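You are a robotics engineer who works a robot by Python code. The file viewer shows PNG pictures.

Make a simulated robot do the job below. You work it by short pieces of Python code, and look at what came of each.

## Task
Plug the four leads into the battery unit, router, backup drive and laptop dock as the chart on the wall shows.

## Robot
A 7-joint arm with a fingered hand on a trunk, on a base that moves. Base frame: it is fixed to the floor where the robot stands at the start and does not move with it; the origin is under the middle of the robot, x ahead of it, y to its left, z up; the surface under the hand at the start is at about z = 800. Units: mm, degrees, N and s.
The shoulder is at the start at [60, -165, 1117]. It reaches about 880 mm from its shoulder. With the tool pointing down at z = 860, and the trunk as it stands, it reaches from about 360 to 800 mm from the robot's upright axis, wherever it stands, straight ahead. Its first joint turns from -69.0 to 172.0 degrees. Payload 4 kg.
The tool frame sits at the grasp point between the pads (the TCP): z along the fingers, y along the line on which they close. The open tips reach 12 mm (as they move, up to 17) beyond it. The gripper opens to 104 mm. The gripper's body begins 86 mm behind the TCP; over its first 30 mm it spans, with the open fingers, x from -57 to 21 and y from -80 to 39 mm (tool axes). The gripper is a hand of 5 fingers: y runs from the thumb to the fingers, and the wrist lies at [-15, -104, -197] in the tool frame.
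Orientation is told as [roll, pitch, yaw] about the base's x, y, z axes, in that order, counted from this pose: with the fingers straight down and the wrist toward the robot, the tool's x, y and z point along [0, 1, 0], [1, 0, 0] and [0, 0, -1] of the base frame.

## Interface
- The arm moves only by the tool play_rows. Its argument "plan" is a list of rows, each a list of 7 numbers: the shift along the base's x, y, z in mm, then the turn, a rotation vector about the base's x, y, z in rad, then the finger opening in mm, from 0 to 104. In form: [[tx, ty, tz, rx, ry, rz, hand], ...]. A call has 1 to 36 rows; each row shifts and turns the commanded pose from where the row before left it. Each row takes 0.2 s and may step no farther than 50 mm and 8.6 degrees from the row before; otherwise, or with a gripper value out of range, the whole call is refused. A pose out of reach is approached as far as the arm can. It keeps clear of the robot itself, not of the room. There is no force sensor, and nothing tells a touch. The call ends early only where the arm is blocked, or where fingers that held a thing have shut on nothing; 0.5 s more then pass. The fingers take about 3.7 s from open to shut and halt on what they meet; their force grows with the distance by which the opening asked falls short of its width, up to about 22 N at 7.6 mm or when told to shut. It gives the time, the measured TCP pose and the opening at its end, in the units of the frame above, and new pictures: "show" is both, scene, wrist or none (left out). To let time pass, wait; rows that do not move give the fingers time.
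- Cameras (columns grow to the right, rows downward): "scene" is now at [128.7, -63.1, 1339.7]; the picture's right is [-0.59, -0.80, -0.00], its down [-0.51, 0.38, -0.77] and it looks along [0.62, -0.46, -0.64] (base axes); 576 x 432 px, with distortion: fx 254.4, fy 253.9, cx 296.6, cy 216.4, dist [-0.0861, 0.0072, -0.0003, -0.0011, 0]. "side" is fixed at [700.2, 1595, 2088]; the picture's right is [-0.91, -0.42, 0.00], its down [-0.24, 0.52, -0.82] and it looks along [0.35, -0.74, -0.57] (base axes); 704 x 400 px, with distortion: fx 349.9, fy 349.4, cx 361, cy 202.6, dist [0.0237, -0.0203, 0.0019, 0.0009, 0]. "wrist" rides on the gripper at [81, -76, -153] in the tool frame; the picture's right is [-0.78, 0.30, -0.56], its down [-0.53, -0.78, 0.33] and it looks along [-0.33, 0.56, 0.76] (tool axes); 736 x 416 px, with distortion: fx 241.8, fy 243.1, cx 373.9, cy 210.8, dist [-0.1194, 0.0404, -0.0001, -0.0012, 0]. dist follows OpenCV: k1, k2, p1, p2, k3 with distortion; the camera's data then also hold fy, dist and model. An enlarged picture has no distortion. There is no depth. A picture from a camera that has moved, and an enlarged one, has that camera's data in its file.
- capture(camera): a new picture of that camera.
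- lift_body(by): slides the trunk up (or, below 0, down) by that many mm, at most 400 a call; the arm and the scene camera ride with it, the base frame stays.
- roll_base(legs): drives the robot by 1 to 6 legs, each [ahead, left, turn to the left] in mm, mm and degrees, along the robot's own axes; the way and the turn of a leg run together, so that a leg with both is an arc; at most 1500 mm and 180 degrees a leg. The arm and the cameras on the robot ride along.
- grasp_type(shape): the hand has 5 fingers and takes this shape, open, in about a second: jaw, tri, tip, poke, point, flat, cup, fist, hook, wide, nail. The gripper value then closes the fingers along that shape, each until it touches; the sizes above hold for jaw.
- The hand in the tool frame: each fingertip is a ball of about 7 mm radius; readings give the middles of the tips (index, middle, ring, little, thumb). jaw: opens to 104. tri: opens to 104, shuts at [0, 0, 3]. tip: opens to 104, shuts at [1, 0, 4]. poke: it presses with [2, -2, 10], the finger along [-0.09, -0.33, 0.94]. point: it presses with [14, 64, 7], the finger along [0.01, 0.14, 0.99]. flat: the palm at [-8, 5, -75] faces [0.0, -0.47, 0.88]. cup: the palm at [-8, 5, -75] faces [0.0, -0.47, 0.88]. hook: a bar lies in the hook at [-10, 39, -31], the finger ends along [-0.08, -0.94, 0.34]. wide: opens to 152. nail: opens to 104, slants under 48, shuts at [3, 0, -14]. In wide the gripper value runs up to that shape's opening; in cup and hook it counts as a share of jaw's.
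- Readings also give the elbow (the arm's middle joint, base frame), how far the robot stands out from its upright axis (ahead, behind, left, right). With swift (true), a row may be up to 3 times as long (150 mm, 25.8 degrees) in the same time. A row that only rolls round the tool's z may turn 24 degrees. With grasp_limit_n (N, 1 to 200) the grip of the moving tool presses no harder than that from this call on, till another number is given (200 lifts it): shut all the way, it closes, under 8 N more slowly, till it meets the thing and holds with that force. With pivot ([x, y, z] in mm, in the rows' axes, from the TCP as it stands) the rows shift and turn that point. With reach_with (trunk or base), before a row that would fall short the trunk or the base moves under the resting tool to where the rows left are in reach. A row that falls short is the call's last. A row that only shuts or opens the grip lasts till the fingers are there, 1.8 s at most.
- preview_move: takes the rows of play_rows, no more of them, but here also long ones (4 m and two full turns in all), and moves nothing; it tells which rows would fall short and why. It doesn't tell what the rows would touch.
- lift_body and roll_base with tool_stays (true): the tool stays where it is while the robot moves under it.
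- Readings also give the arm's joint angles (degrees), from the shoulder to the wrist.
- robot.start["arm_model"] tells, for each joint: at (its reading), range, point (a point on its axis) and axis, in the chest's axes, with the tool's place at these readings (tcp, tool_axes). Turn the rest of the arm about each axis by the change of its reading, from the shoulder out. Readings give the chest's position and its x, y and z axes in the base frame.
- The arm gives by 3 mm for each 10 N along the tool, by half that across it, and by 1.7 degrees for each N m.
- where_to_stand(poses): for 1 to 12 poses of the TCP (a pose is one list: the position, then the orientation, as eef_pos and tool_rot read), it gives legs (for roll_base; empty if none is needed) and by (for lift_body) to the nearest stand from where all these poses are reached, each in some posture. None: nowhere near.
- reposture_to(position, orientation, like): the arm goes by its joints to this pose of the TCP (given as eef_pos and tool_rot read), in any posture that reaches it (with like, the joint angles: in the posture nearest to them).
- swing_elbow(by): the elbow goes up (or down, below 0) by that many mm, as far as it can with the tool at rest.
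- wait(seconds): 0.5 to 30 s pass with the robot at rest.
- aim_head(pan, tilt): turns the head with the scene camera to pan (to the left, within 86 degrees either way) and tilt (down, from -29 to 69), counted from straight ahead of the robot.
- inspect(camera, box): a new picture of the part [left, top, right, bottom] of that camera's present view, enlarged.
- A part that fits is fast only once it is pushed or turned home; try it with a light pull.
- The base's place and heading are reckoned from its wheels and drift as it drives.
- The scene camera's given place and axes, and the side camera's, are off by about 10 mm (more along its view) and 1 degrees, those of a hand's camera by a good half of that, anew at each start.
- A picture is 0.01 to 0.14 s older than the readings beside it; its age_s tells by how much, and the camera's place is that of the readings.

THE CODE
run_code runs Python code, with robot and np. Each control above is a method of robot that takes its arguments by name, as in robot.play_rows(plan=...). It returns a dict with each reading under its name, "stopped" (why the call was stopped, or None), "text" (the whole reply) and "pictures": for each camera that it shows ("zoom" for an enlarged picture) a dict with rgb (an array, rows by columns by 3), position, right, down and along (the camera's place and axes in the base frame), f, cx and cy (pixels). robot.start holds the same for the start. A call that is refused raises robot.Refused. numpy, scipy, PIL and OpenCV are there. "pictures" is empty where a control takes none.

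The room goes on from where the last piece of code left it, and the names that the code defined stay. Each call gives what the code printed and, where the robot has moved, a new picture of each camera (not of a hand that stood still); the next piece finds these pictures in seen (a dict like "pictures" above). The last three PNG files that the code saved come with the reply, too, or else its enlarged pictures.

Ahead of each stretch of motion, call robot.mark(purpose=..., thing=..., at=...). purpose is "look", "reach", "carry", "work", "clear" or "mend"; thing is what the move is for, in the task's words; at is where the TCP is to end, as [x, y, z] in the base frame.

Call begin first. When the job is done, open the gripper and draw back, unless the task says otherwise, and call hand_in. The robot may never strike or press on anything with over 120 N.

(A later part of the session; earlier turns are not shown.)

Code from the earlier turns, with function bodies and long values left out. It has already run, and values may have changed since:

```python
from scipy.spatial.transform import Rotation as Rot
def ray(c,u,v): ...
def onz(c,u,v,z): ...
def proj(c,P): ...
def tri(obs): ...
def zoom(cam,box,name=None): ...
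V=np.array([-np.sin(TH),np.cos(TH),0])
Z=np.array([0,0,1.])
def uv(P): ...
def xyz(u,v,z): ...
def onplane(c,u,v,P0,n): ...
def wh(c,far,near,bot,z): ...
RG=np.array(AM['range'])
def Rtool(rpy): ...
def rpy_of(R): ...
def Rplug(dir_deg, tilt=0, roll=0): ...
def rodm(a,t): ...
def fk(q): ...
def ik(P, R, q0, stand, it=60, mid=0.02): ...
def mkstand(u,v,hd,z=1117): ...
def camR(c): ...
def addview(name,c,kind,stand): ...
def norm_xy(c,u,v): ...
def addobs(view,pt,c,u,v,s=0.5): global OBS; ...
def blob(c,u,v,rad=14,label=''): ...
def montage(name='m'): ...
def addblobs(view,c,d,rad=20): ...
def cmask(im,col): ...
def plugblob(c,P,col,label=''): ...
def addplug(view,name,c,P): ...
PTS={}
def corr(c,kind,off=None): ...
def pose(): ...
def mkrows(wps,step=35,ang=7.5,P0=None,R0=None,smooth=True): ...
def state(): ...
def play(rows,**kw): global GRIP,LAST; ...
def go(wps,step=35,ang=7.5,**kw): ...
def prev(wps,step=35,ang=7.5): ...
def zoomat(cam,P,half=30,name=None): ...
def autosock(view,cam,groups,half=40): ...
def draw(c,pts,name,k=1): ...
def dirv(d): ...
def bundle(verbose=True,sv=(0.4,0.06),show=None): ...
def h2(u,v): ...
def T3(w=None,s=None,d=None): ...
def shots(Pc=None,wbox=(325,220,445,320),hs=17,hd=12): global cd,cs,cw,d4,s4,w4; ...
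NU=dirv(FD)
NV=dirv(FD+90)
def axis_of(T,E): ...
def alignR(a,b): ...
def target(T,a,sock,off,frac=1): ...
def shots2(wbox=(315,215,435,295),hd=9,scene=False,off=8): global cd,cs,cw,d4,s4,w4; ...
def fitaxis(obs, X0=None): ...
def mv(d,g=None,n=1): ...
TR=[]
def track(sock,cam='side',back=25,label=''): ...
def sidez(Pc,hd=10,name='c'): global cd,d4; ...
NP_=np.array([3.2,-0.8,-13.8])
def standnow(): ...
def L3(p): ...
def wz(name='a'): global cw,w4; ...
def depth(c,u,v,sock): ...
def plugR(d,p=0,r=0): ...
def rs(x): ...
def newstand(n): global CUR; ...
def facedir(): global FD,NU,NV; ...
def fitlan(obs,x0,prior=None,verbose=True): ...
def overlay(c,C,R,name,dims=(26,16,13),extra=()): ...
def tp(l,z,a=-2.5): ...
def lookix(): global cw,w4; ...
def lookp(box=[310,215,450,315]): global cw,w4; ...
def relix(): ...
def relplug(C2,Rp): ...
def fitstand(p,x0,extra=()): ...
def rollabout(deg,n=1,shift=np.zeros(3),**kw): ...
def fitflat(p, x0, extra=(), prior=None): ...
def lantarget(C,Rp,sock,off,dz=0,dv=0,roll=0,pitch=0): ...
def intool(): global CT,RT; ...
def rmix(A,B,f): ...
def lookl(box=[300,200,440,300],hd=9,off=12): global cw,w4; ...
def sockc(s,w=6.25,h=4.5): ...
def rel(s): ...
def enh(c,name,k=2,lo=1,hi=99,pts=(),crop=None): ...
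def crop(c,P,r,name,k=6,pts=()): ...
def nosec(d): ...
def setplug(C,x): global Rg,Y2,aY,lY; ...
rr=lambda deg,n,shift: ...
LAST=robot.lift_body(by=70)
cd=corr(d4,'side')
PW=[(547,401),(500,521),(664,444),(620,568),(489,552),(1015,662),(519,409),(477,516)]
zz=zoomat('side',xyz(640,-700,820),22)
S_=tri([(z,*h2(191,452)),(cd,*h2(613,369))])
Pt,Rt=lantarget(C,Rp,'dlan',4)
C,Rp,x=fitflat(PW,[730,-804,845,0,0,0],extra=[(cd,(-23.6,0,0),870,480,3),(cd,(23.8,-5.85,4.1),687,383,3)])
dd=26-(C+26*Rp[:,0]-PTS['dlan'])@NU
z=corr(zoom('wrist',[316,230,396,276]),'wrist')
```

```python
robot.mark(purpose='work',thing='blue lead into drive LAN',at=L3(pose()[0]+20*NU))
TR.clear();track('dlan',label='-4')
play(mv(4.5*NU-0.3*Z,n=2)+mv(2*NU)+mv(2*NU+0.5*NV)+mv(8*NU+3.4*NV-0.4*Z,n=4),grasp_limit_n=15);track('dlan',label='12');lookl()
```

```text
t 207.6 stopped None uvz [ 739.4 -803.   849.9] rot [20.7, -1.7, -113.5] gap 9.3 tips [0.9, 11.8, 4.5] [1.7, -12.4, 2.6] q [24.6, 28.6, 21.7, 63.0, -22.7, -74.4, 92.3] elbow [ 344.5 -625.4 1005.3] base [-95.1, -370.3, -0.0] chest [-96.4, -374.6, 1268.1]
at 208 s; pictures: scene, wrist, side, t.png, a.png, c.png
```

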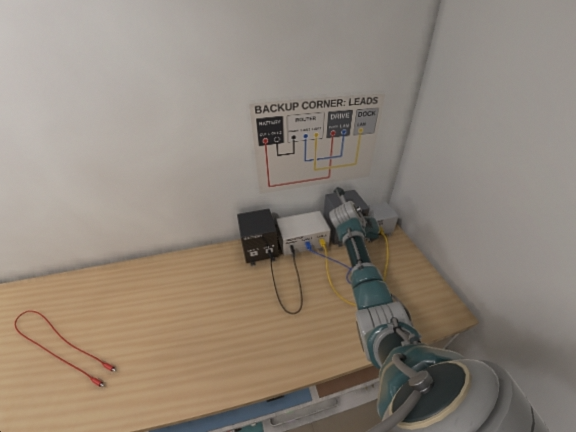

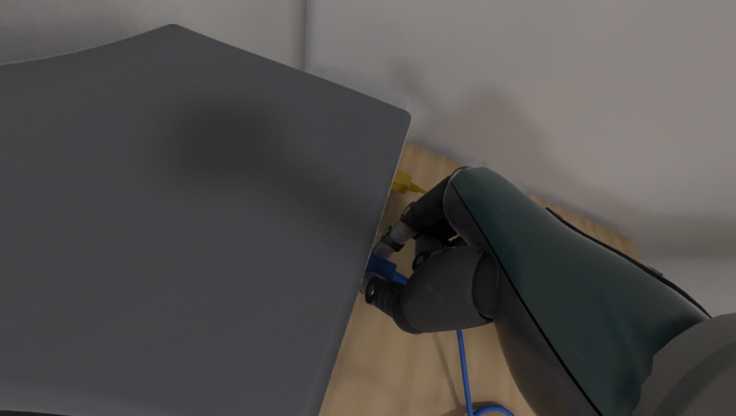

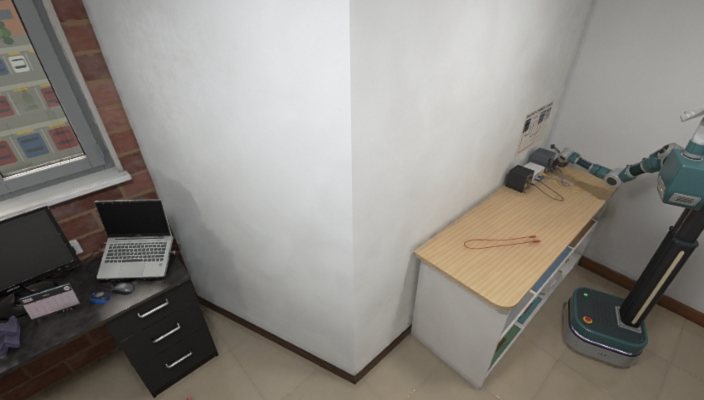

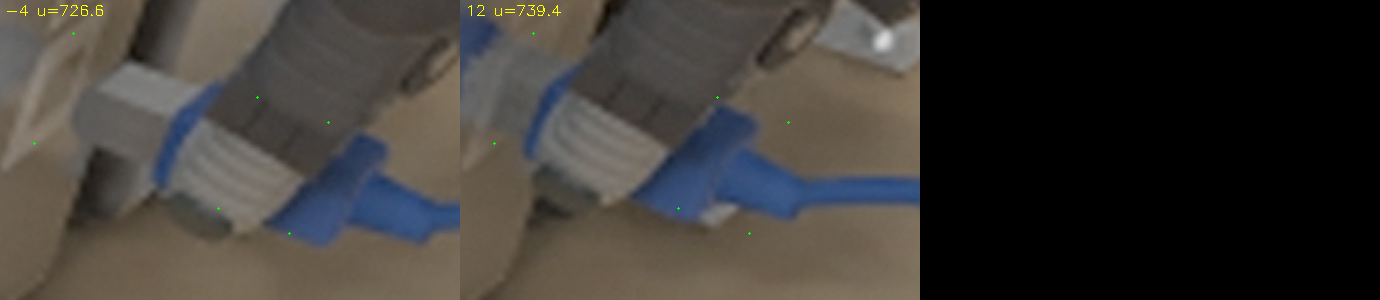

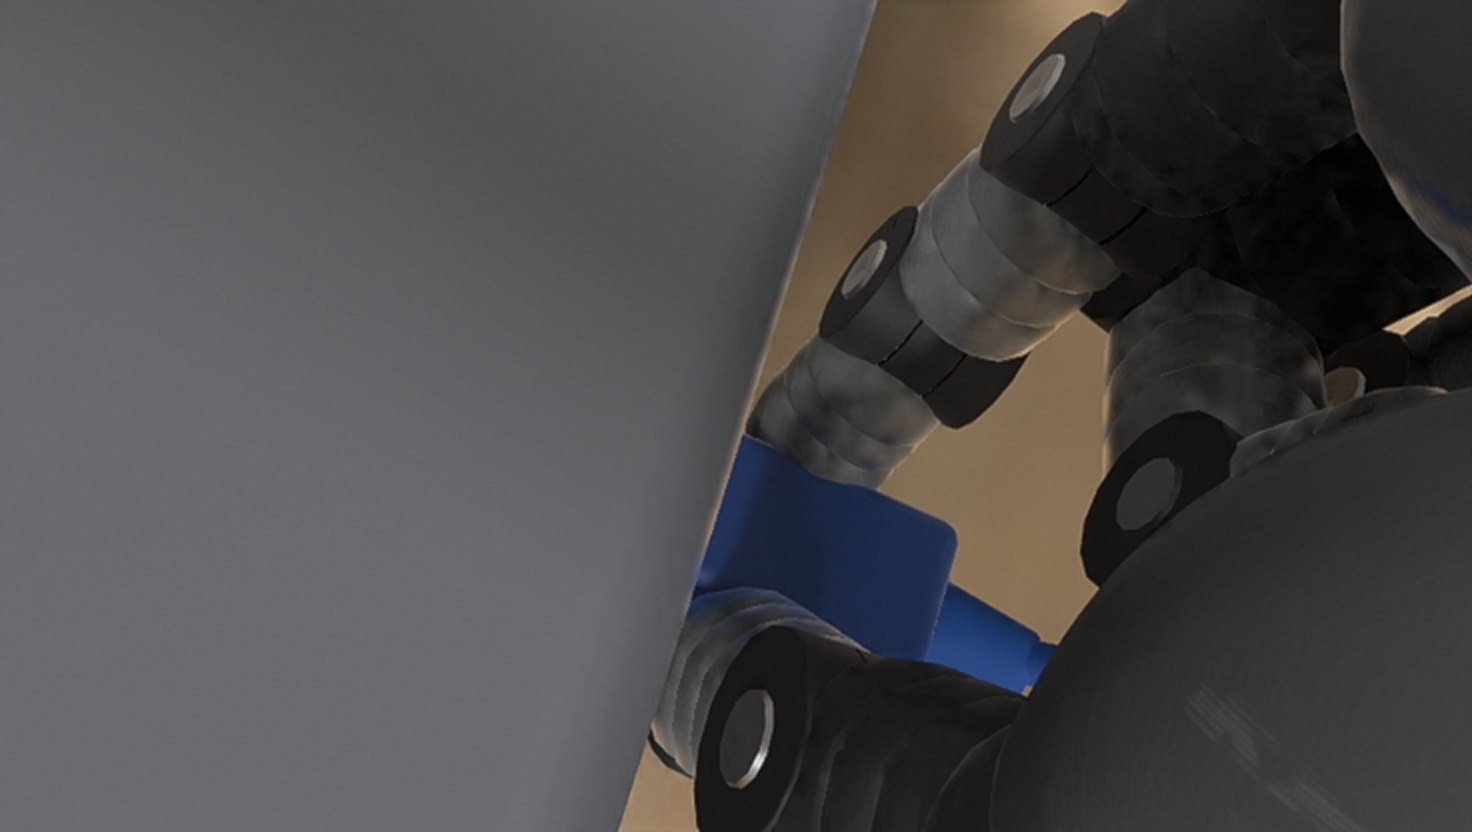

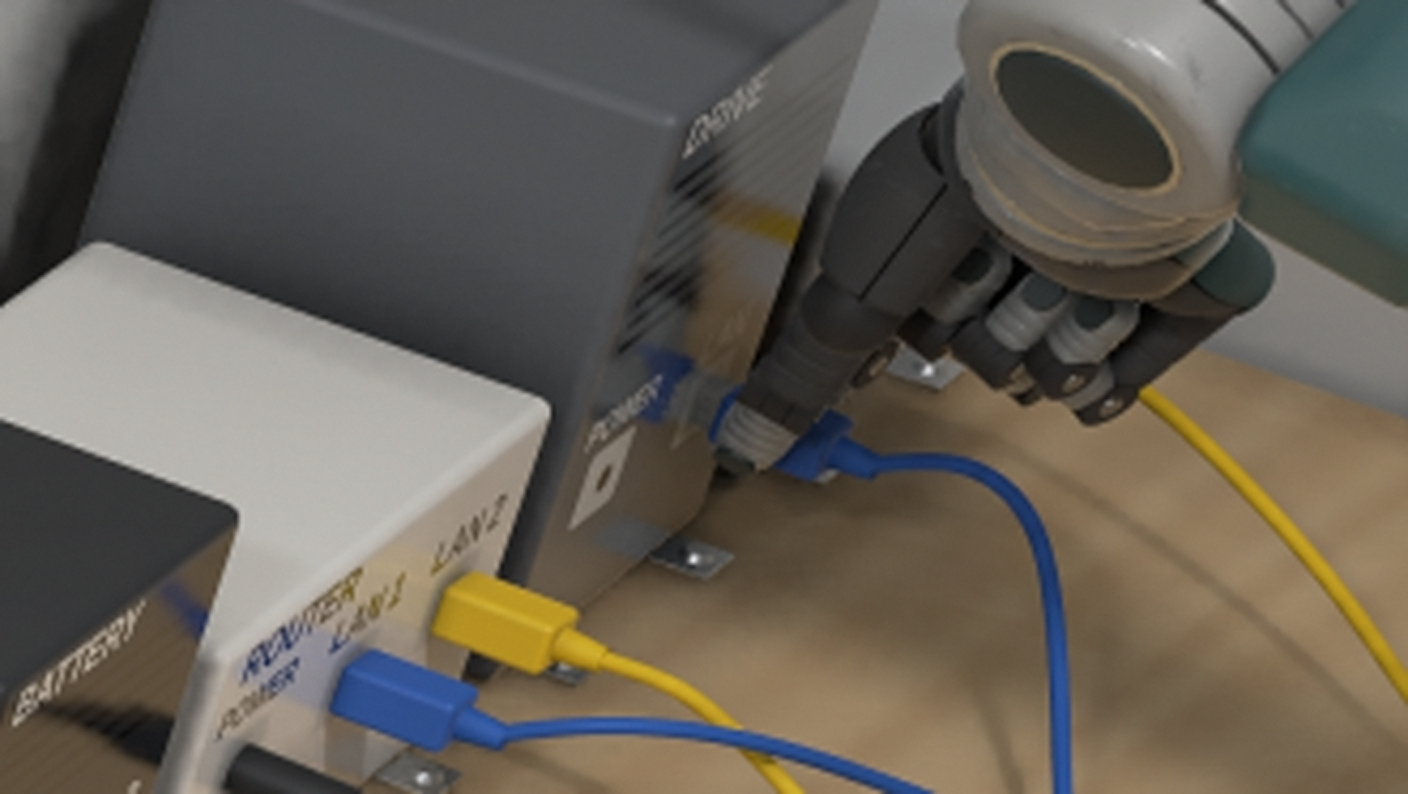

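```python
play(mv(1*NU)+mv(10*NU+1.8*NV-0.4*Z,n=5),grasp_limit_n=200);track('dlan',label='23');lookl()
```

```text
t 209.3 stopped None uvz [ 747.4 -803.3  850.6] rot [20.6, -1.8, -113.6] gap 8.7 tips [0.9, 11.8, 4.5] [-0.5, -12.0, 3.2] q [27.1, 29.0, 20.7, 59.6, -23.4, -73.6, 92.6] elbow [ 355.4 -620.2 1012.9] base [-95.1, -370.2, -0.0] chest [-97.8, -375.6, 1267.3]
at 209 s; pictures: scene, wrist, side, t.png, a.png, c.png
```

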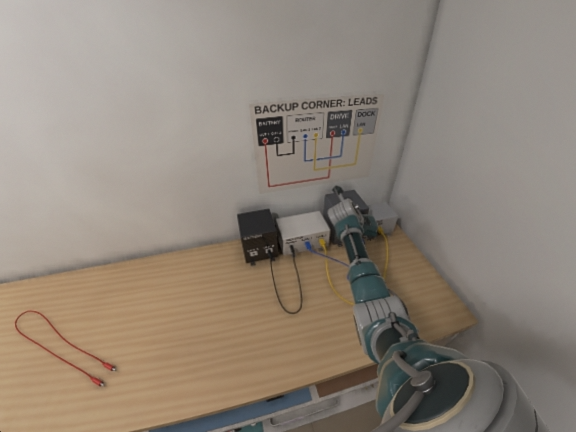

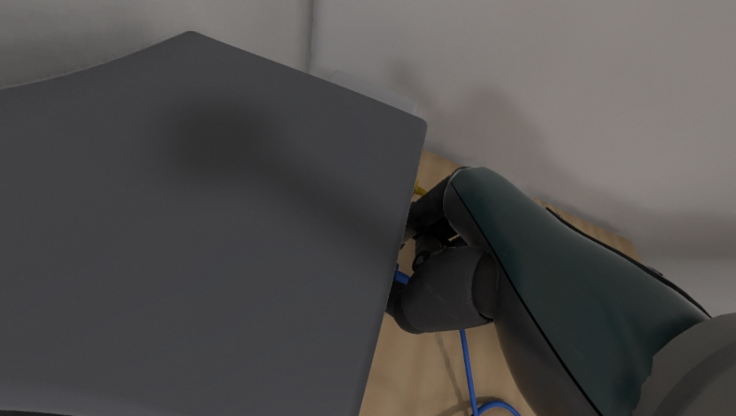

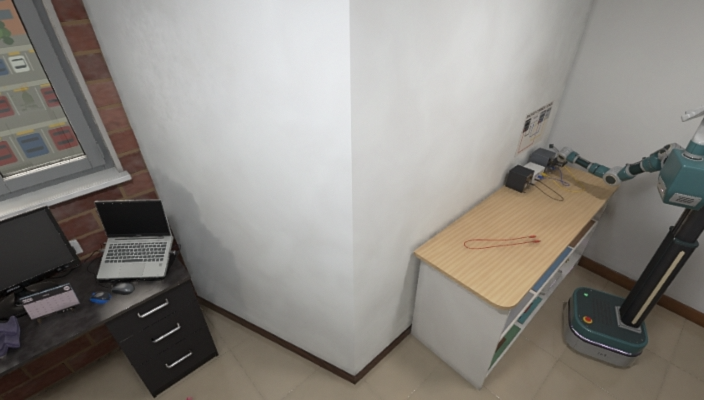

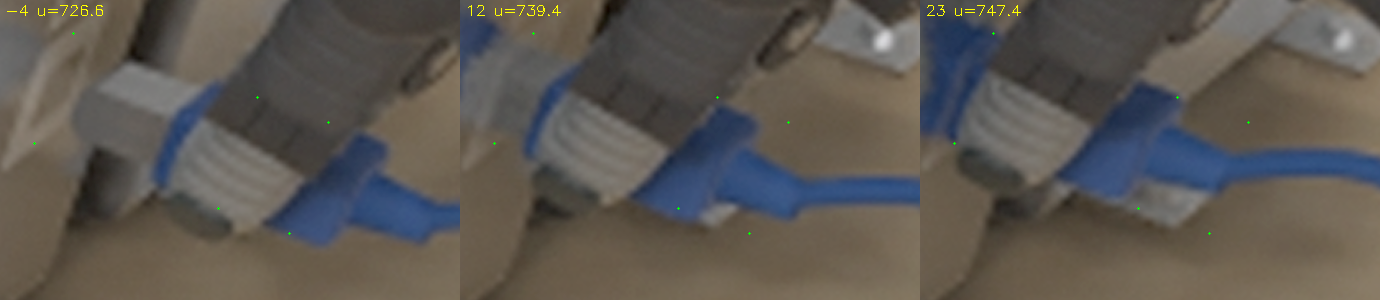

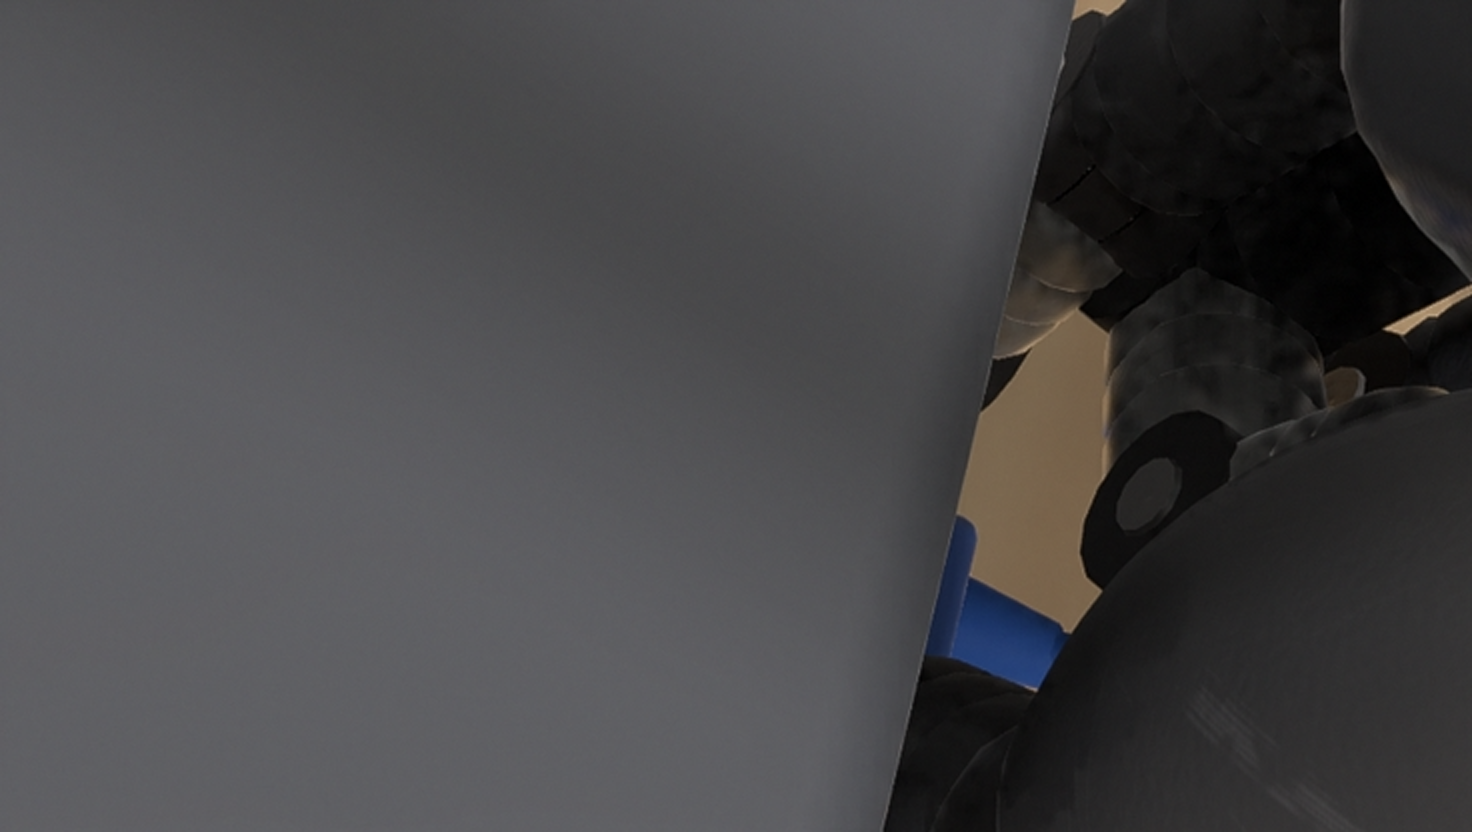

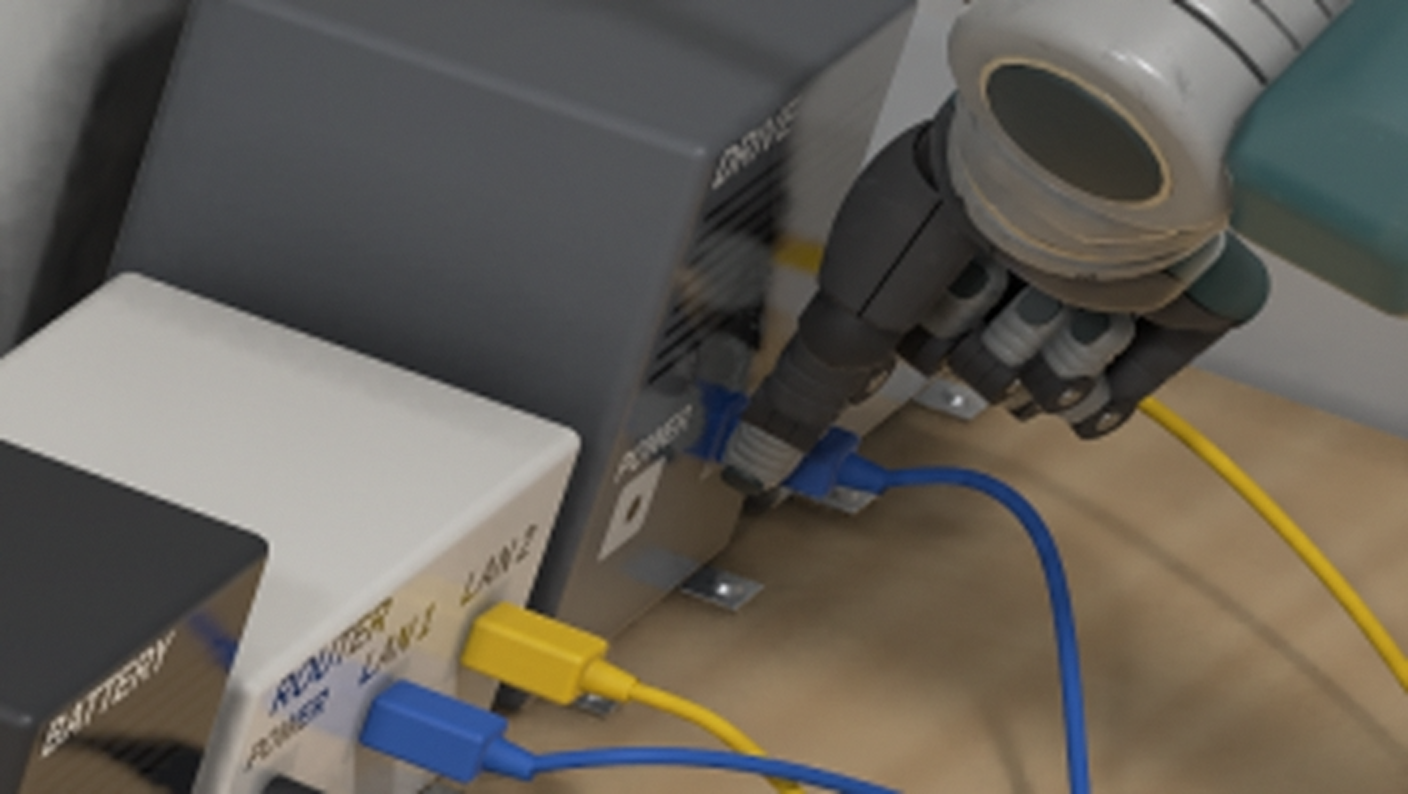

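```python
play(mv(-12.5*NU-4*NV,n=4));track('dlan',label='pull')
seen['scene']=robot.capture(camera='scene')['pictures']['scene'];c0=corr(seen['scene'],'scene')
R1_=onz(c0,110,367,805.4);R2_=onz(c0,98,382,805.4);print(uv(R1_),uv(R2_))
s4=zoomat('scene',(R1_+R2_)/2,18);cs=corr(s4,'scene');draw(s4,[],'b',2);sidez((R1_+R2_)/2,9)
for p in [(65,340),(45,315),(30,311),(17,320),(20,332),(60,358)]:print(uv(onz(c0,*p,801)))
```

```text
t 210.6 stopped None uvz [ 744.2 -802.7  850.1] rot [20.9, -1.7, -112.9] gap 8.8 tips [0.7, 11.1, 3.4] [2.9, -12.1, 2.8] q [24.6, 28.8, 21.9, 63.2, -22.4, -74.0, 91.9] elbow [ 344.8 -626.5 1007.8] base [-94.7, -370.3, 0.1] chest [-93.0, -376.9, 1266.4]
[517.6  -7.7 805.4] [485.4  16.1 805.4]
[625.8 143.4 801. ]
[727.  238.9 801. ]
[753.7 297.8 801. ]
[728. 329. 801.]
[681.7 298.9 801. ]
[573.4 141.  801. ]
at 211 s; pictures: scene, wrist, side, t.png, b.png, c.png
```

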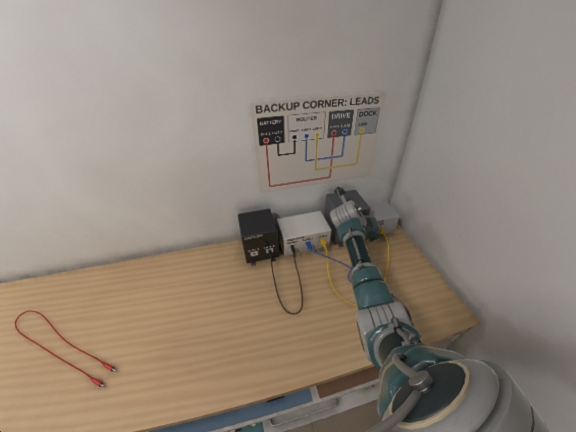

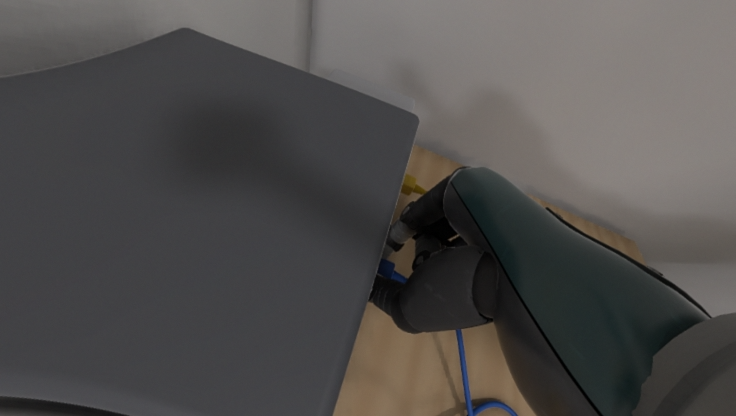

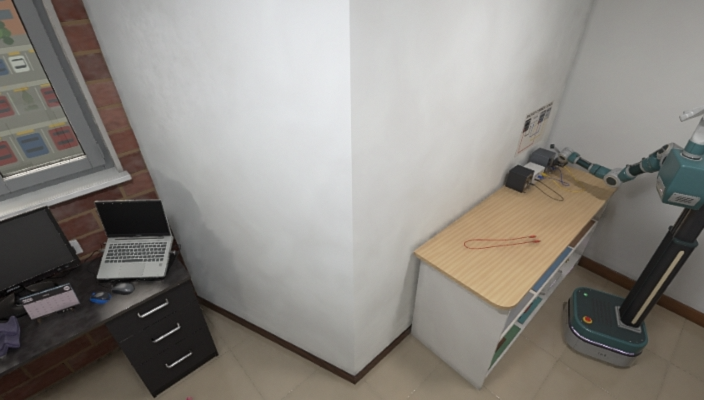

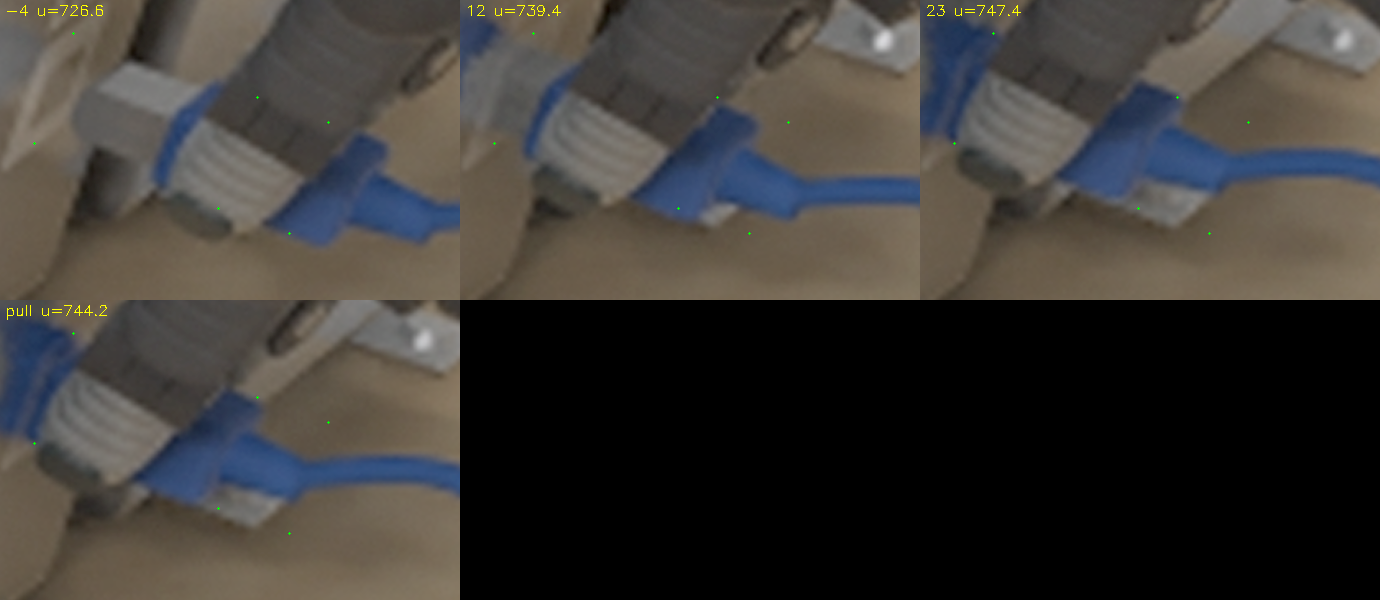

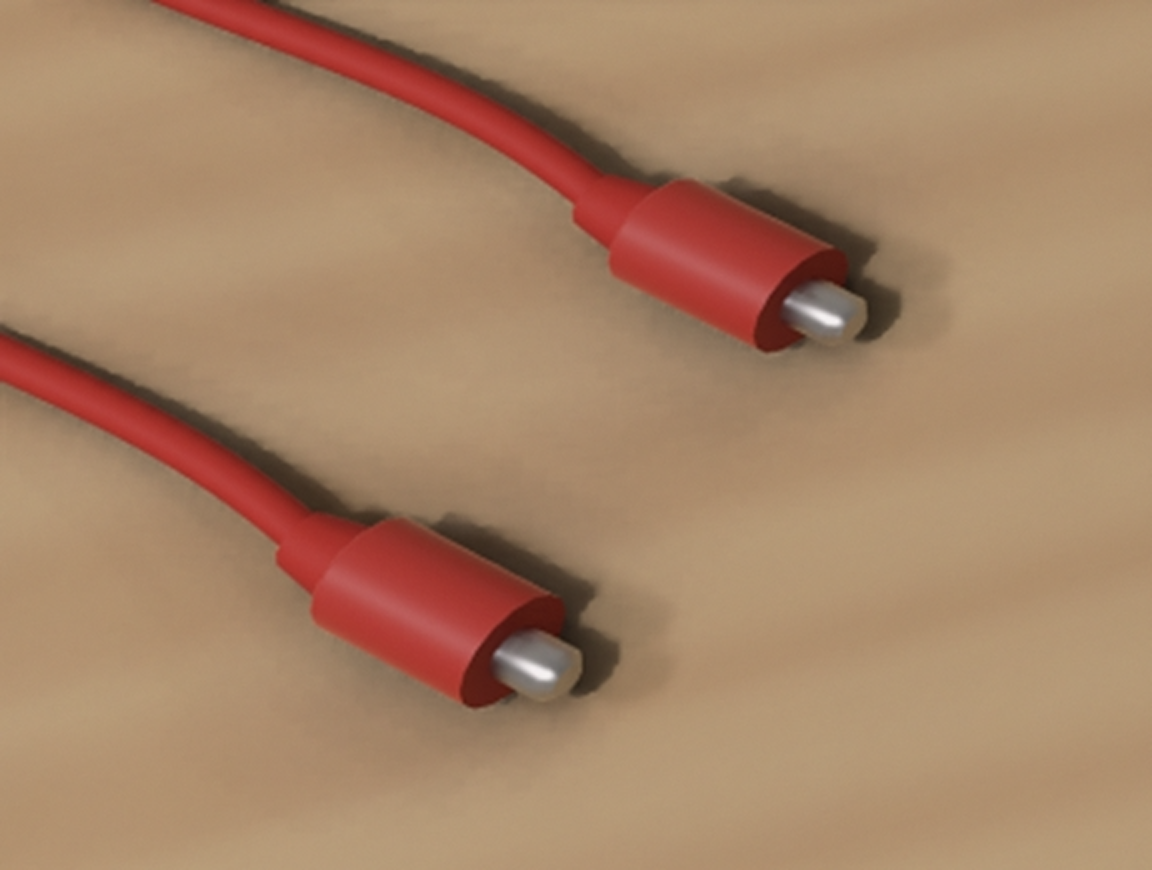

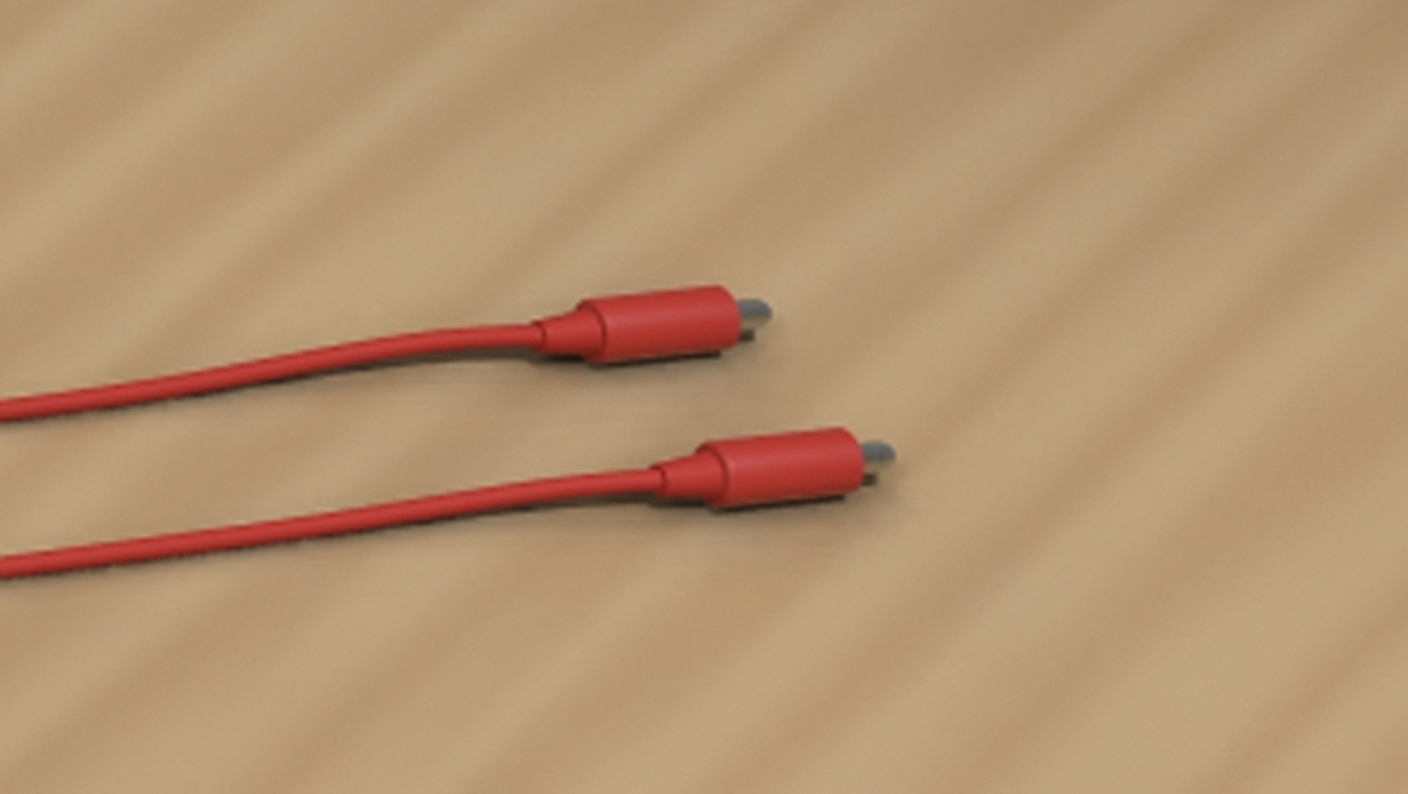

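```python
for nm,ps,pd in (('r1',[(846,321),(593,199)],[(768,311),(539,336)]),('r2',[(558,673),(299,539)],[(891,453),(659,481)])):
    for c_,pp in ((cs,ps),(cd,pd)):
        t_,b_=[onz(c_,*h2(*q),805.5) for q in pp];d_=uv(t_-b_);print(nm,uv(t_-(t_-b_)/np.linalg.norm(t_-b_)*22),np.degrees(np.arctan2(d_[1],d_[0])).round(1),np.linalg.norm(d_).round(1))
print(robot.start['text'][:2500])
p,r,pts,axs=fk(np.array(LAST['joint angles']));print('j7 axis in tool',r.T@axs[6],'wrist',r.T@(pts[5]-p))
```

```text
r1 [518.4  -4.7 805.5] -125.0 43.9
r1 [518.6  -7.5 805.5] -125.3 45.1
r2 [486.   18.5 805.5] -125.0 43.7
r2 [486.   15.9 805.5] -124.6 45.3
t: 0.0
eef_pos: [303.5, -424.9, 1080.3]
tool_rot: [0.1, 0.0, 0.0]
finger_gap: 103.7
shape: jaw
fingertips: [[6.4, 57.9, 3.0], [-10.7, 58.3, 3.2], [-27.7, 59.0, -0.2], [-43.2, 57.1, -18.3], [0.2, -59.4, 2.7]]
joint angles: [-12.0, 67.1, 69.8, 124.4, 87.5, -113.5, 13.6]
elbow: [43.3, -484.5, 1002.8]
trunk travel left (down, up): [-612.0, 298.0]
robot x, y, heading: [-0.2, 0.7, -0.2]
stands out: [380.0, 240.0, 240.0, 552.0]
chest position: [0.6, -4.6, 1117.3]
chest axes: [[1.0, 0.0, -0.0006], [0.0, 1.0, 0.004], [0.0006, -0.004, 1.0]]
head pan, tilt: [-36.5, 39.5]
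j7 axis in tool [-0.   0.6  0.8] wrist [ -15.  -104.4 -197.3]
at 211 s; pictures: none, as the robot has not moved
```

```python
Cr1=xyz(518.5,-6,805.5);Cr2=xyz(486,17,805.5)
Cc,RC=standnow();b0=np.r_[LAST['robot x, y, heading'][:2],0];print(uv(b0),uv(Cc))
def mkstand(v,dz=0,hd=0,u=42):
    Q=Rot.from_euler('z',hd,degrees=True).as_matrix();return xyz(u,v,0)+Q@(Cc-b0)+dz*Z,Q@RC
rng=np.random.default_rng(0)
def sols(P_,R_,st,n=24):
    out=[]
    for i in range(n):
        q0=np.array([rng.uniform(0,90),rng.uniform(-10,90),rng.uniform(-40,100),rng.uniform(30,110),rng.uniform(-160,160),rng.choice([-90,90]),rng.uniform(-160,160)])
        q,e,a,el,wr=ik(P_,R_,q0,st,it=70,mid=0.08)
        if e<1 and a<0.5:out.append((np.minimum(q-RG[:,0],RG[:,1]-q).min(),q,el))
    best={}
    for m,q,el in out:
        k=(q[5]>0,q[6]>0,q[4]>0)
        if k not in best or m>best[k][0]:best[k]=(m,q,el)
    return list(best.values())
import time;t0=time.time()
Rr=Rplug(-125,19);Pr=Cr1+2.2*Z-Rr@NP_
for v in (-170,0,170,340):
    for dz in (0,80):
        for m,q,el in sols(Pr,Rr,mkstand(v,dz),14):print(v,dz,'m %.0f'%m,q.round(),el.round())
print(time.time()-t0)
```

```text
[  42.3 -379.9    0. ] [  46.2 -385.4 1266.4]
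-170 0 m 22 [ 58.   5. -73.  33.  96. -93. -96.] [ 436. -213. 1092.]
-170 0 m 23 [ 59.   6. -77.  33. -81.  92.  84.] [ 438. -214. 1095.]
0 0 m 23 [ 53.  34. -76.  63. -79.  92.  85.] [ 441. -216. 1094.]
0 0 m 2 [ 77. -21. 125.  63.  76.  90.  21.] [ 414.   74. 1181.]
0 0 m 22 [ 52.  34. -74.  63. 100. -93. -95.] [ 438. -216. 1090.]
0 80 m 8 [ 62. -15. 113.  43.  87.  91.  29.] [ 405.   33. 1182.]
0 80 m 33 [ 55.  25. -94.  43. -67.  82.  72.] [ 445. -163. 1165.]
0 80 m 16 [  39.   20.  -46.   43.   72.  -99. -108.] [ 397. -155. 1104.]
170 0 m 14 [ 70.  -9. 114.  68.  78.  94.   1.] [ 443.  177. 1145.]
170 0 m 19 [  44.   53.  -67.   68.   99.  -96. -109.] [ 398. -151. 1112.]
170 80 m 21 [ 61.  -2. 116.  50.  82.  90.  10.] [ 435.  133. 1174.]
170 80 m 25 [ 43.  43. -73.  50. -82.  90.  61.] [ 405. -105. 1158.]
170 80 m 17 [  34.   39.  -49.   50.   81.  -98. -119.] [ 382.  -98. 1127.]
340 0 m 1 [  59.   12.  101.   54.  -93. -102.  171.] [ 451.  222. 1093.]
340 0 m 19 [ 45.  63. -75.  54. -77.  96.  47.] [ 378.  -26. 1148.]
340 0 m 19 [ 65.  13. 111.  54.  77.  96.  -8.] [ 465.  219. 1118.]
340 0 m 14 [  36.   61.  -59.   54.   94. -101. -132.] [ 367.  -26. 1128.]
340 80 m 3 [  38.   22.   61.   30.  -38. -108. -169.] [ 393.  140. 1108.]
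340 80 m 21 [ 53.  21. 114.  30.  83.  94.   5.] [ 435.  159. 1153.]
340 80 m 18 [ 37.  47. -57.  30. -94.  97.  36.] [ 386.   38. 1156.]
340 80 m 19 [  37.   47.  -59.   30.   88.  -96. -144.] [ 387.   37. 1158.]
2.176783561706543
at 211 s; pictures: none, as the robot has not moved
```

```python
def simpath(path,q,st,n=6,pr=True):
    worst=99
    for (Pa,Ra),(Pb,Rb) in zip(path[:-1],path[1:]):
        for f in np.linspace(0,1,n+1)[1:]:
            q,e,a,el,wr=ik(Pa+(Pb-Pa)*f,rmix(Ra,Rb,f),q,st,it=25,mid=0.05)
            m=np.minimum(q-RG[:,0],RG[:,1]-q).min();worst=min(worst,m-e)
        if pr:print('   ',uv(Pb).round(),q.round(),'e %.0f m %.0f'%(e,m),el.round())
    return q,worst
def NPp(P_,R_):return P_-R_@NP_,R_
for v,dz in ((-170,0),(-100,0),(-50,0),(-50,50),(-100,-60)):
    st=mkstand(v,dz);print(v,dz)
    path=[NPp(Cr1+60*Z,Rr),NPp(Cr1+2*Z,Rr),NPp(xyz(525,-40,880),Rplug(-115,19,5)),NPp(xyz(560,-160,900),Rplug(-75,15,15)),NPp(xyz(620,-310,900),Rplug(-30,18,10)),NPp(PTS['out1']-60*NU,Rplug(0,21)),NPp(PTS['out1']-5*NU,Rplug(0,21))]
    q,w=simpath(path,np.array([53,34,-76,63,-79,92,85.]),st);print('  worst',round(w))
    q2,w=simpath([path[-1],NPp(PTS['dpow']-5*NU,Rplug(0,21))],q,mkstand(-380,dz));print('  dpow worst',round(w))
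```

```text
-170 0
    [517.  -7. 793.] [ 63.   6. -89.  33. -69.  89.  83.] e 0 m 26 [ 446. -213. 1109.]
    [525. -42. 866.] [ 72.  16. -96.  56. -67.  91.  89.] e 0 m 24 [ 480. -266. 1162.]
    [ 563. -160.  886.] [  81.   33. -107.   83.  -83.   91.   62.] e 0 m 24 [ 490. -360. 1215.]
    [ 622. -309.  886.] [  83.   51. -112.   94. -108.   93.   16.] e 0 m 22 [ 458. -462. 1231.]
    [ 705. -428.  831.] [  71.   58. -108.   81. -135.   77.  -19.] e 0 m 29 [ 428. -500. 1196.]
    [ 760. -429.  831.] [  70.   51. -105.   65. -132.   72.  -27.] e 0 m 32 [ 446. -466. 1184.]
  worst 22
    [ 756. -749.  832.] [  68.   60. -104.   61. -132.   62.  -35.] e 0 m 32 [ 418. -722. 1191.]
  dpow worst 32
-100 0
    [517.  -7. 793.] [ 62.  20. -91.  50. -68.  86.  86.] e 0 m 29 [ 462. -225. 1112.]
    [525. -42. 866.] [ 72.  28. -97.  68. -68.  89.  89.] e 0 m 26 [ 483. -265. 1169.]
    [ 563. -160.  886.] [  81.   44. -106.   90.  -86.   91.   59.] e 0 m 24 [ 474. -352. 1218.]
    [ 622. -309.  886.] [  80.   61. -108.   96. -113.   92.    9.] e 0 m 23 [ 425. -443. 1229.]
    [ 705. -428.  831.] [  67.   65. -103.   79. -138.   71.  -25.] e 0 m 26 [ 401. -463. 1198.]
    [ 760. -429.  831.] [  67.   57. -102.   63. -134.   67.  -33.] e 0 m 30 [ 427. -427. 1184.]
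  worst 21
    [ 756. -749.  832.] [  68.   60. -104.   61. -132.   62.  -35.] e 0 m 32 [ 418. -722. 1190.]
  dpow worst 32
-50 0
    [517.  -7. 793.] [ 61.  28. -91.  57. -68.  86.  85.] e 0 m 29 [ 462. -222. 1117.]
    [525. -42. 866.] [ 72.  36. -97.  73. -69.  89.  87.] e 0 m 26 [ 477. -259. 1174.]
    [ 563. -160.  886.] [  80.   51. -105.   93.  -89.   92.   55.] e 0 m 23 [ 456. -342. 1219.]
    [ 622. -309.  886.] [  77.   68. -105.   96. -117.   90.    3.] e 0 m 25 [ 399. -422. 1228.]
    [ 705. -428.  831.] [  63.   69. -100.   75. -138.   66.  -30.] e 0 m 26 [ 384. -430. 1199.]
    [ 760. -429.  831.] [  65.   60.  -99.   59. -133.   62.  -38.] e 0 m 31 [ 415. -393. 1183.]
  worst 21
    [ 756. -749.  832.] [  68.   60. -104.   61. -132.   62.  -35.] e 0 m 32 [ 418. -722. 1190.]
  dpow worst 32
-50 50
    [517.  -7. 793.] [ 57.  22. -89.  46. -71.  85.  78.] e 0 m 30 [ 448. -194. 1138.]
    [525. -42. 866.] [ 66.  32. -95.  67. -72.  88.  83.] e 0 m 27 [ 470. -244. 1193.]
    [ 563. -160.  886.] [  72.   49. -103.   88.  -93.   88.   54.] e 0 m 27 [ 456. -331. 1239.]
    [ 622. -309.  886.] [  70.   64. -104.   91. -119.   85.    5.] e 0 m 30 [ 407. -409. 1255.]
    [ 705. -428.  831.] [  59.   63. -101.   67. -138.   60.  -26.] e 0 m 26 [ 397. -409. 1223.]
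    [ 760. -429.  831.] [  60.   54. -101.   49. -131.   55.  -37.] e 0 m 33 [ 424. -366. 1205.]
  worst 25
    [ 756. -749.  832.] [  62.   54. -105.   52. -131.   56.  -34.] e 0 m 33 [ 427. -696. 1211.]
  dpow worst 32
-100 -60
    [517.  -7. 793.] [ 68.  25. -93.  61. -64.  87.  93.] e 0 m 28 [ 477. -250. 1088.]
    [525. -42. 866.] [ 80.  31. -99.  74. -62.  91.  93.] e 0 m 24 [ 491. -277. 1148.]
    [ 563. -160.  886.] [  89.   46. -108.   94.  -81.   95.   60.] e 0 m 20 [ 474. -361. 1196.]
    [ 622. -309.  886.] [  90.   64. -111.  101. -109.   97.    8.] e 0 m 18 [ 418. -454. 1198.]
    [ 705. -428.  831.] [  74.   70. -103.   86. -136.   77.  -29.] e 0 m 28 [ 388. -482. 1164.]
    [ 760. -429.  831.] [  73.   62. -100.   71. -133.   74.  -36.] e 0 m 31 [ 416. -450. 1151.]
  worst 17
    [ 756. -749.  832.] [  74.   66. -103.   70. -132.   69.  -39.] e 0 m 32 [ 405. -744. 1159.]
  dpow worst 26
at 211 s; pictures: none, as the robot has not moved
```

```python
c0=corr(seen['scene'],'scene');print('wall line',uv(onz(c0,100,264,799.5)),uv(onz(c0,200,246,799.5)))
st=mkstand(-100,0)
Ph,Rh=NPp(Cr1+110*Z,Rr)
qh,e,a,el,wr=ik(Ph,Rh,np.array([65,25,-91,60,-68,88,86.]),st,it=60,mid=0.05);print(qh,e)
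for Ps in (xyz(680,-520,915),xyz(600,-480,960),xyz(560,-400,980)):
    qs,e,a,el,wr=ik(Ps,Rplug(0,20),LAST['joint angles'],st,it=60);print('start',uv(Ps),qs.round())
    for f in np.linspace(0,1,9):
        p,r,pts,axs=fk(qs+(qh-qs)*f);W=lambda x:uv(st[0]+st[1]@x).round()
        d=st[0]+st[1]@p-Ps;L=(Ph-Ps)/np.linalg.norm(Ph-Ps)
        print('  %.2f'%f,W(p),'cam',W(p+r@np.array([81,-76,-153])),'el',W(pts[3]),'off %.0f'%np.linalg.norm(d-L*(d@L)))
```

```text
wall line [906.1 114.2 799.5] [ 898.4 -241.8  799.5]
[ 73.1  28.  -93.1  67.2 -61.   88.5  96.9] 0.002119648702471558
start [ 680. -520.  915.] [ 15.  28.  30.  87. -17. -88.  80.]
  0.00 [ 680. -520.  915.] cam [ 704. -444. 1086.] el [ 304. -357.  984.] off 0
  0.12 [ 804. -423.  989.] cam [ 744. -314. 1132.] el [ 337. -340.  996.] off 166
  0.25 [ 878. -273. 1075.] cam [ 739. -181. 1164.] el [ 368. -324. 1013.] off 310
  0.38 [ 880.  -97. 1139.] cam [ 696.  -68. 1171.] el [ 396. -309. 1034.] off 395
  0.50 [ 814.   66. 1155.] cam [ 634.    6. 1150.] el [ 420. -295. 1058.] off 396
  0.62 [ 707.  171. 1111.] cam [ 578.   32. 1112.] el [ 442. -284. 1084.] off 317
  0.75 [ 603.  189. 1027.] cam [ 546.   16. 1075.] el [ 459. -274. 1112.] off 191
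  0.88 [535. 121. 941.] cam [ 543.  -27. 1059.] el [ 474. -267. 1142.] off 70
  1.00 [517.  -7. 901.] cam [ 564.  -72. 1072.] el [ 485. -263. 1174.] off 0
start [ 600. -480.  960.] [   7.   22.   34.  111.  -18. -101.   75.]
  0.00 [ 600. -480.  960.] cam [ 624. -404. 1131.] el [ 256. -343.  958.] off 0
  0.12 [ 733. -389. 1028.] cam [ 672. -283. 1171.] el [ 299. -326.  970.] off 165
  0.25 [ 815. -244. 1114.] cam [ 674. -153. 1201.] el [ 339. -311.  988.] off 308
  0.38 [ 822.  -68. 1182.] cam [ 636.  -39. 1205.] el [ 374. -297. 1010.] off 393
  0.50 [ 758.   96. 1198.] cam [ 580.   36. 1177.] el [ 405. -284. 1037.] off 395
  0.62 [ 656.  202. 1146.] cam [ 532.   60. 1127.] el [ 432. -275. 1068.] off 316
  0.75 [ 562.  217. 1045.] cam [ 513.   37. 1079.] el [ 454. -268. 1101.] off 188
  0.88 [513. 137. 945.] cam [ 527.  -15. 1056.] el [ 472. -264. 1137.] off 64
  1.00 [517.  -7. 901.] cam [ 564.  -72. 1072.] el [ 485. -263. 1174.] off 0
start [ 560. -400.  980.] [   8.   12.   28.  125.  -29. -111.   73.]
  0.00 [ 560. -400.  980.] cam [ 584. -324. 1151.] el [ 245. -287.  941.] off 0
  0.12 [ 694. -317. 1061.] cam [ 627. -210. 1202.] el [ 291. -277.  955.] off 170
  0.25 [ 770. -177. 1159.] cam [ 622.  -88. 1236.] el [ 333. -268.  976.] off 317
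  0.38 [ 768.   -7. 1232.] cam [ 580.   18. 1235.] el [ 370. -261. 1001.] off 404
  0.50 [ 699.  149. 1239.] cam [ 527.   83. 1197.] el [ 403. -256. 1031.] off 408
  0.62 [ 602.  243. 1170.] cam [ 489.   96. 1135.] el [ 431. -253. 1064.] off 330
  0.75 [ 526.  243. 1053.] cam [ 486.   61. 1079.] el [ 454. -254. 1099.] off 200
  0.88 [498. 149. 944.] cam [ 515.   -4. 1054.] el [ 472. -257. 1136.] off 72
  1.00 [517.  -7. 901.] cam [ 564.  -72. 1072.] el [ 485. -263. 1174.] off 0
at 211 s; pictures: none, as the robot has not moved
```

```python
P,R=pose()
robot.mark(purpose='clear',thing='blue lead at drive LAN',at=L3(xyz(590,-690,990)))
play(mv(2.5*NU,24)+mv(0*NU,24))
P,R=pose()
wps=[(P-6*NU+18*Z,R,24,12),(P-45*NU+62*Z+10*NV,R,24),(xyz(590,-690,990),Rplug(5,20),24)]
rows=mkrows(wps,40,7);t=robot.preview_move(plan=rows)['text'];print(t)
assert 'every row' in t
go(wps,40,7)
robot.mark(purpose='reach',thing='red lead, first plug',at=L3(Pr))
d=280*V
LAST=robot.roll_base(legs=[[float(d[0]),float(d[1]),0]]);state()
zz=zoomat('side',xyz(720,-680,840),16);draw(zz,[],'b',2)
```

```text
t 211.5 stopped None uvz [ 742.5 -803.8  847.8] rot [20.8, -1.6, -113.1] gap 16.2 tips [1.4, 16.0, 3.5] [2.8, -17.8, 3.9] q [24.9, 28.7, 21.8, 62.6, -22.5, -73.8, 91.9] elbow [ 345.6 -624.8 1006.5] base [-95.1, -370.1, -0.0] chest [-94.5, -375.7, 1267.1]
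every row is in reach
fingertips at the last pose, as now bent (base frame): [[307.0, -871.0, 989.0], [284.0, -843.0, 1043.0], [267.0, -836.0, 1043.0], [255.0, -831.0, 1044.0], [317.0, -837.0, 990.0]]
t 214.1 stopped None uvz [ 591.2 -689.3  991.8] rot [20.1, 0.2, -105.8] gap 22.3 tips [0.2, 20.2, 3.8] [-0.7, -19.4, 3.0] q [7.9, 22.3, 24.2, 120.4, -18.2, -111.6, 77.3] elbow [ 258.  -623.3  960.9] base [-95.0, -370.2, 0.1] chest [-96.2, -374.6, 1267.1]
 err [1.22 0.68 1.8 ] [ 0.21 -0.08 -0.1 ]
t 216.5 stopped None uvz [ 591.9 -407.   992.3] rot [20.1, 0.2, -106.0] gap 22.3 tips [0.2, 20.2, 3.8] [-0.7, -19.4, 3.0] q [7.9, 22.3, 24.2, 120.4, -18.2, -111.7, 77.3] elbow [ 263.4 -340.8  961.5] base [6.6, -104.0, -0.4] chest [7.2, -110.3, 1267.3]
at 216 s; pictures: scene, wrist, side, b.png
```

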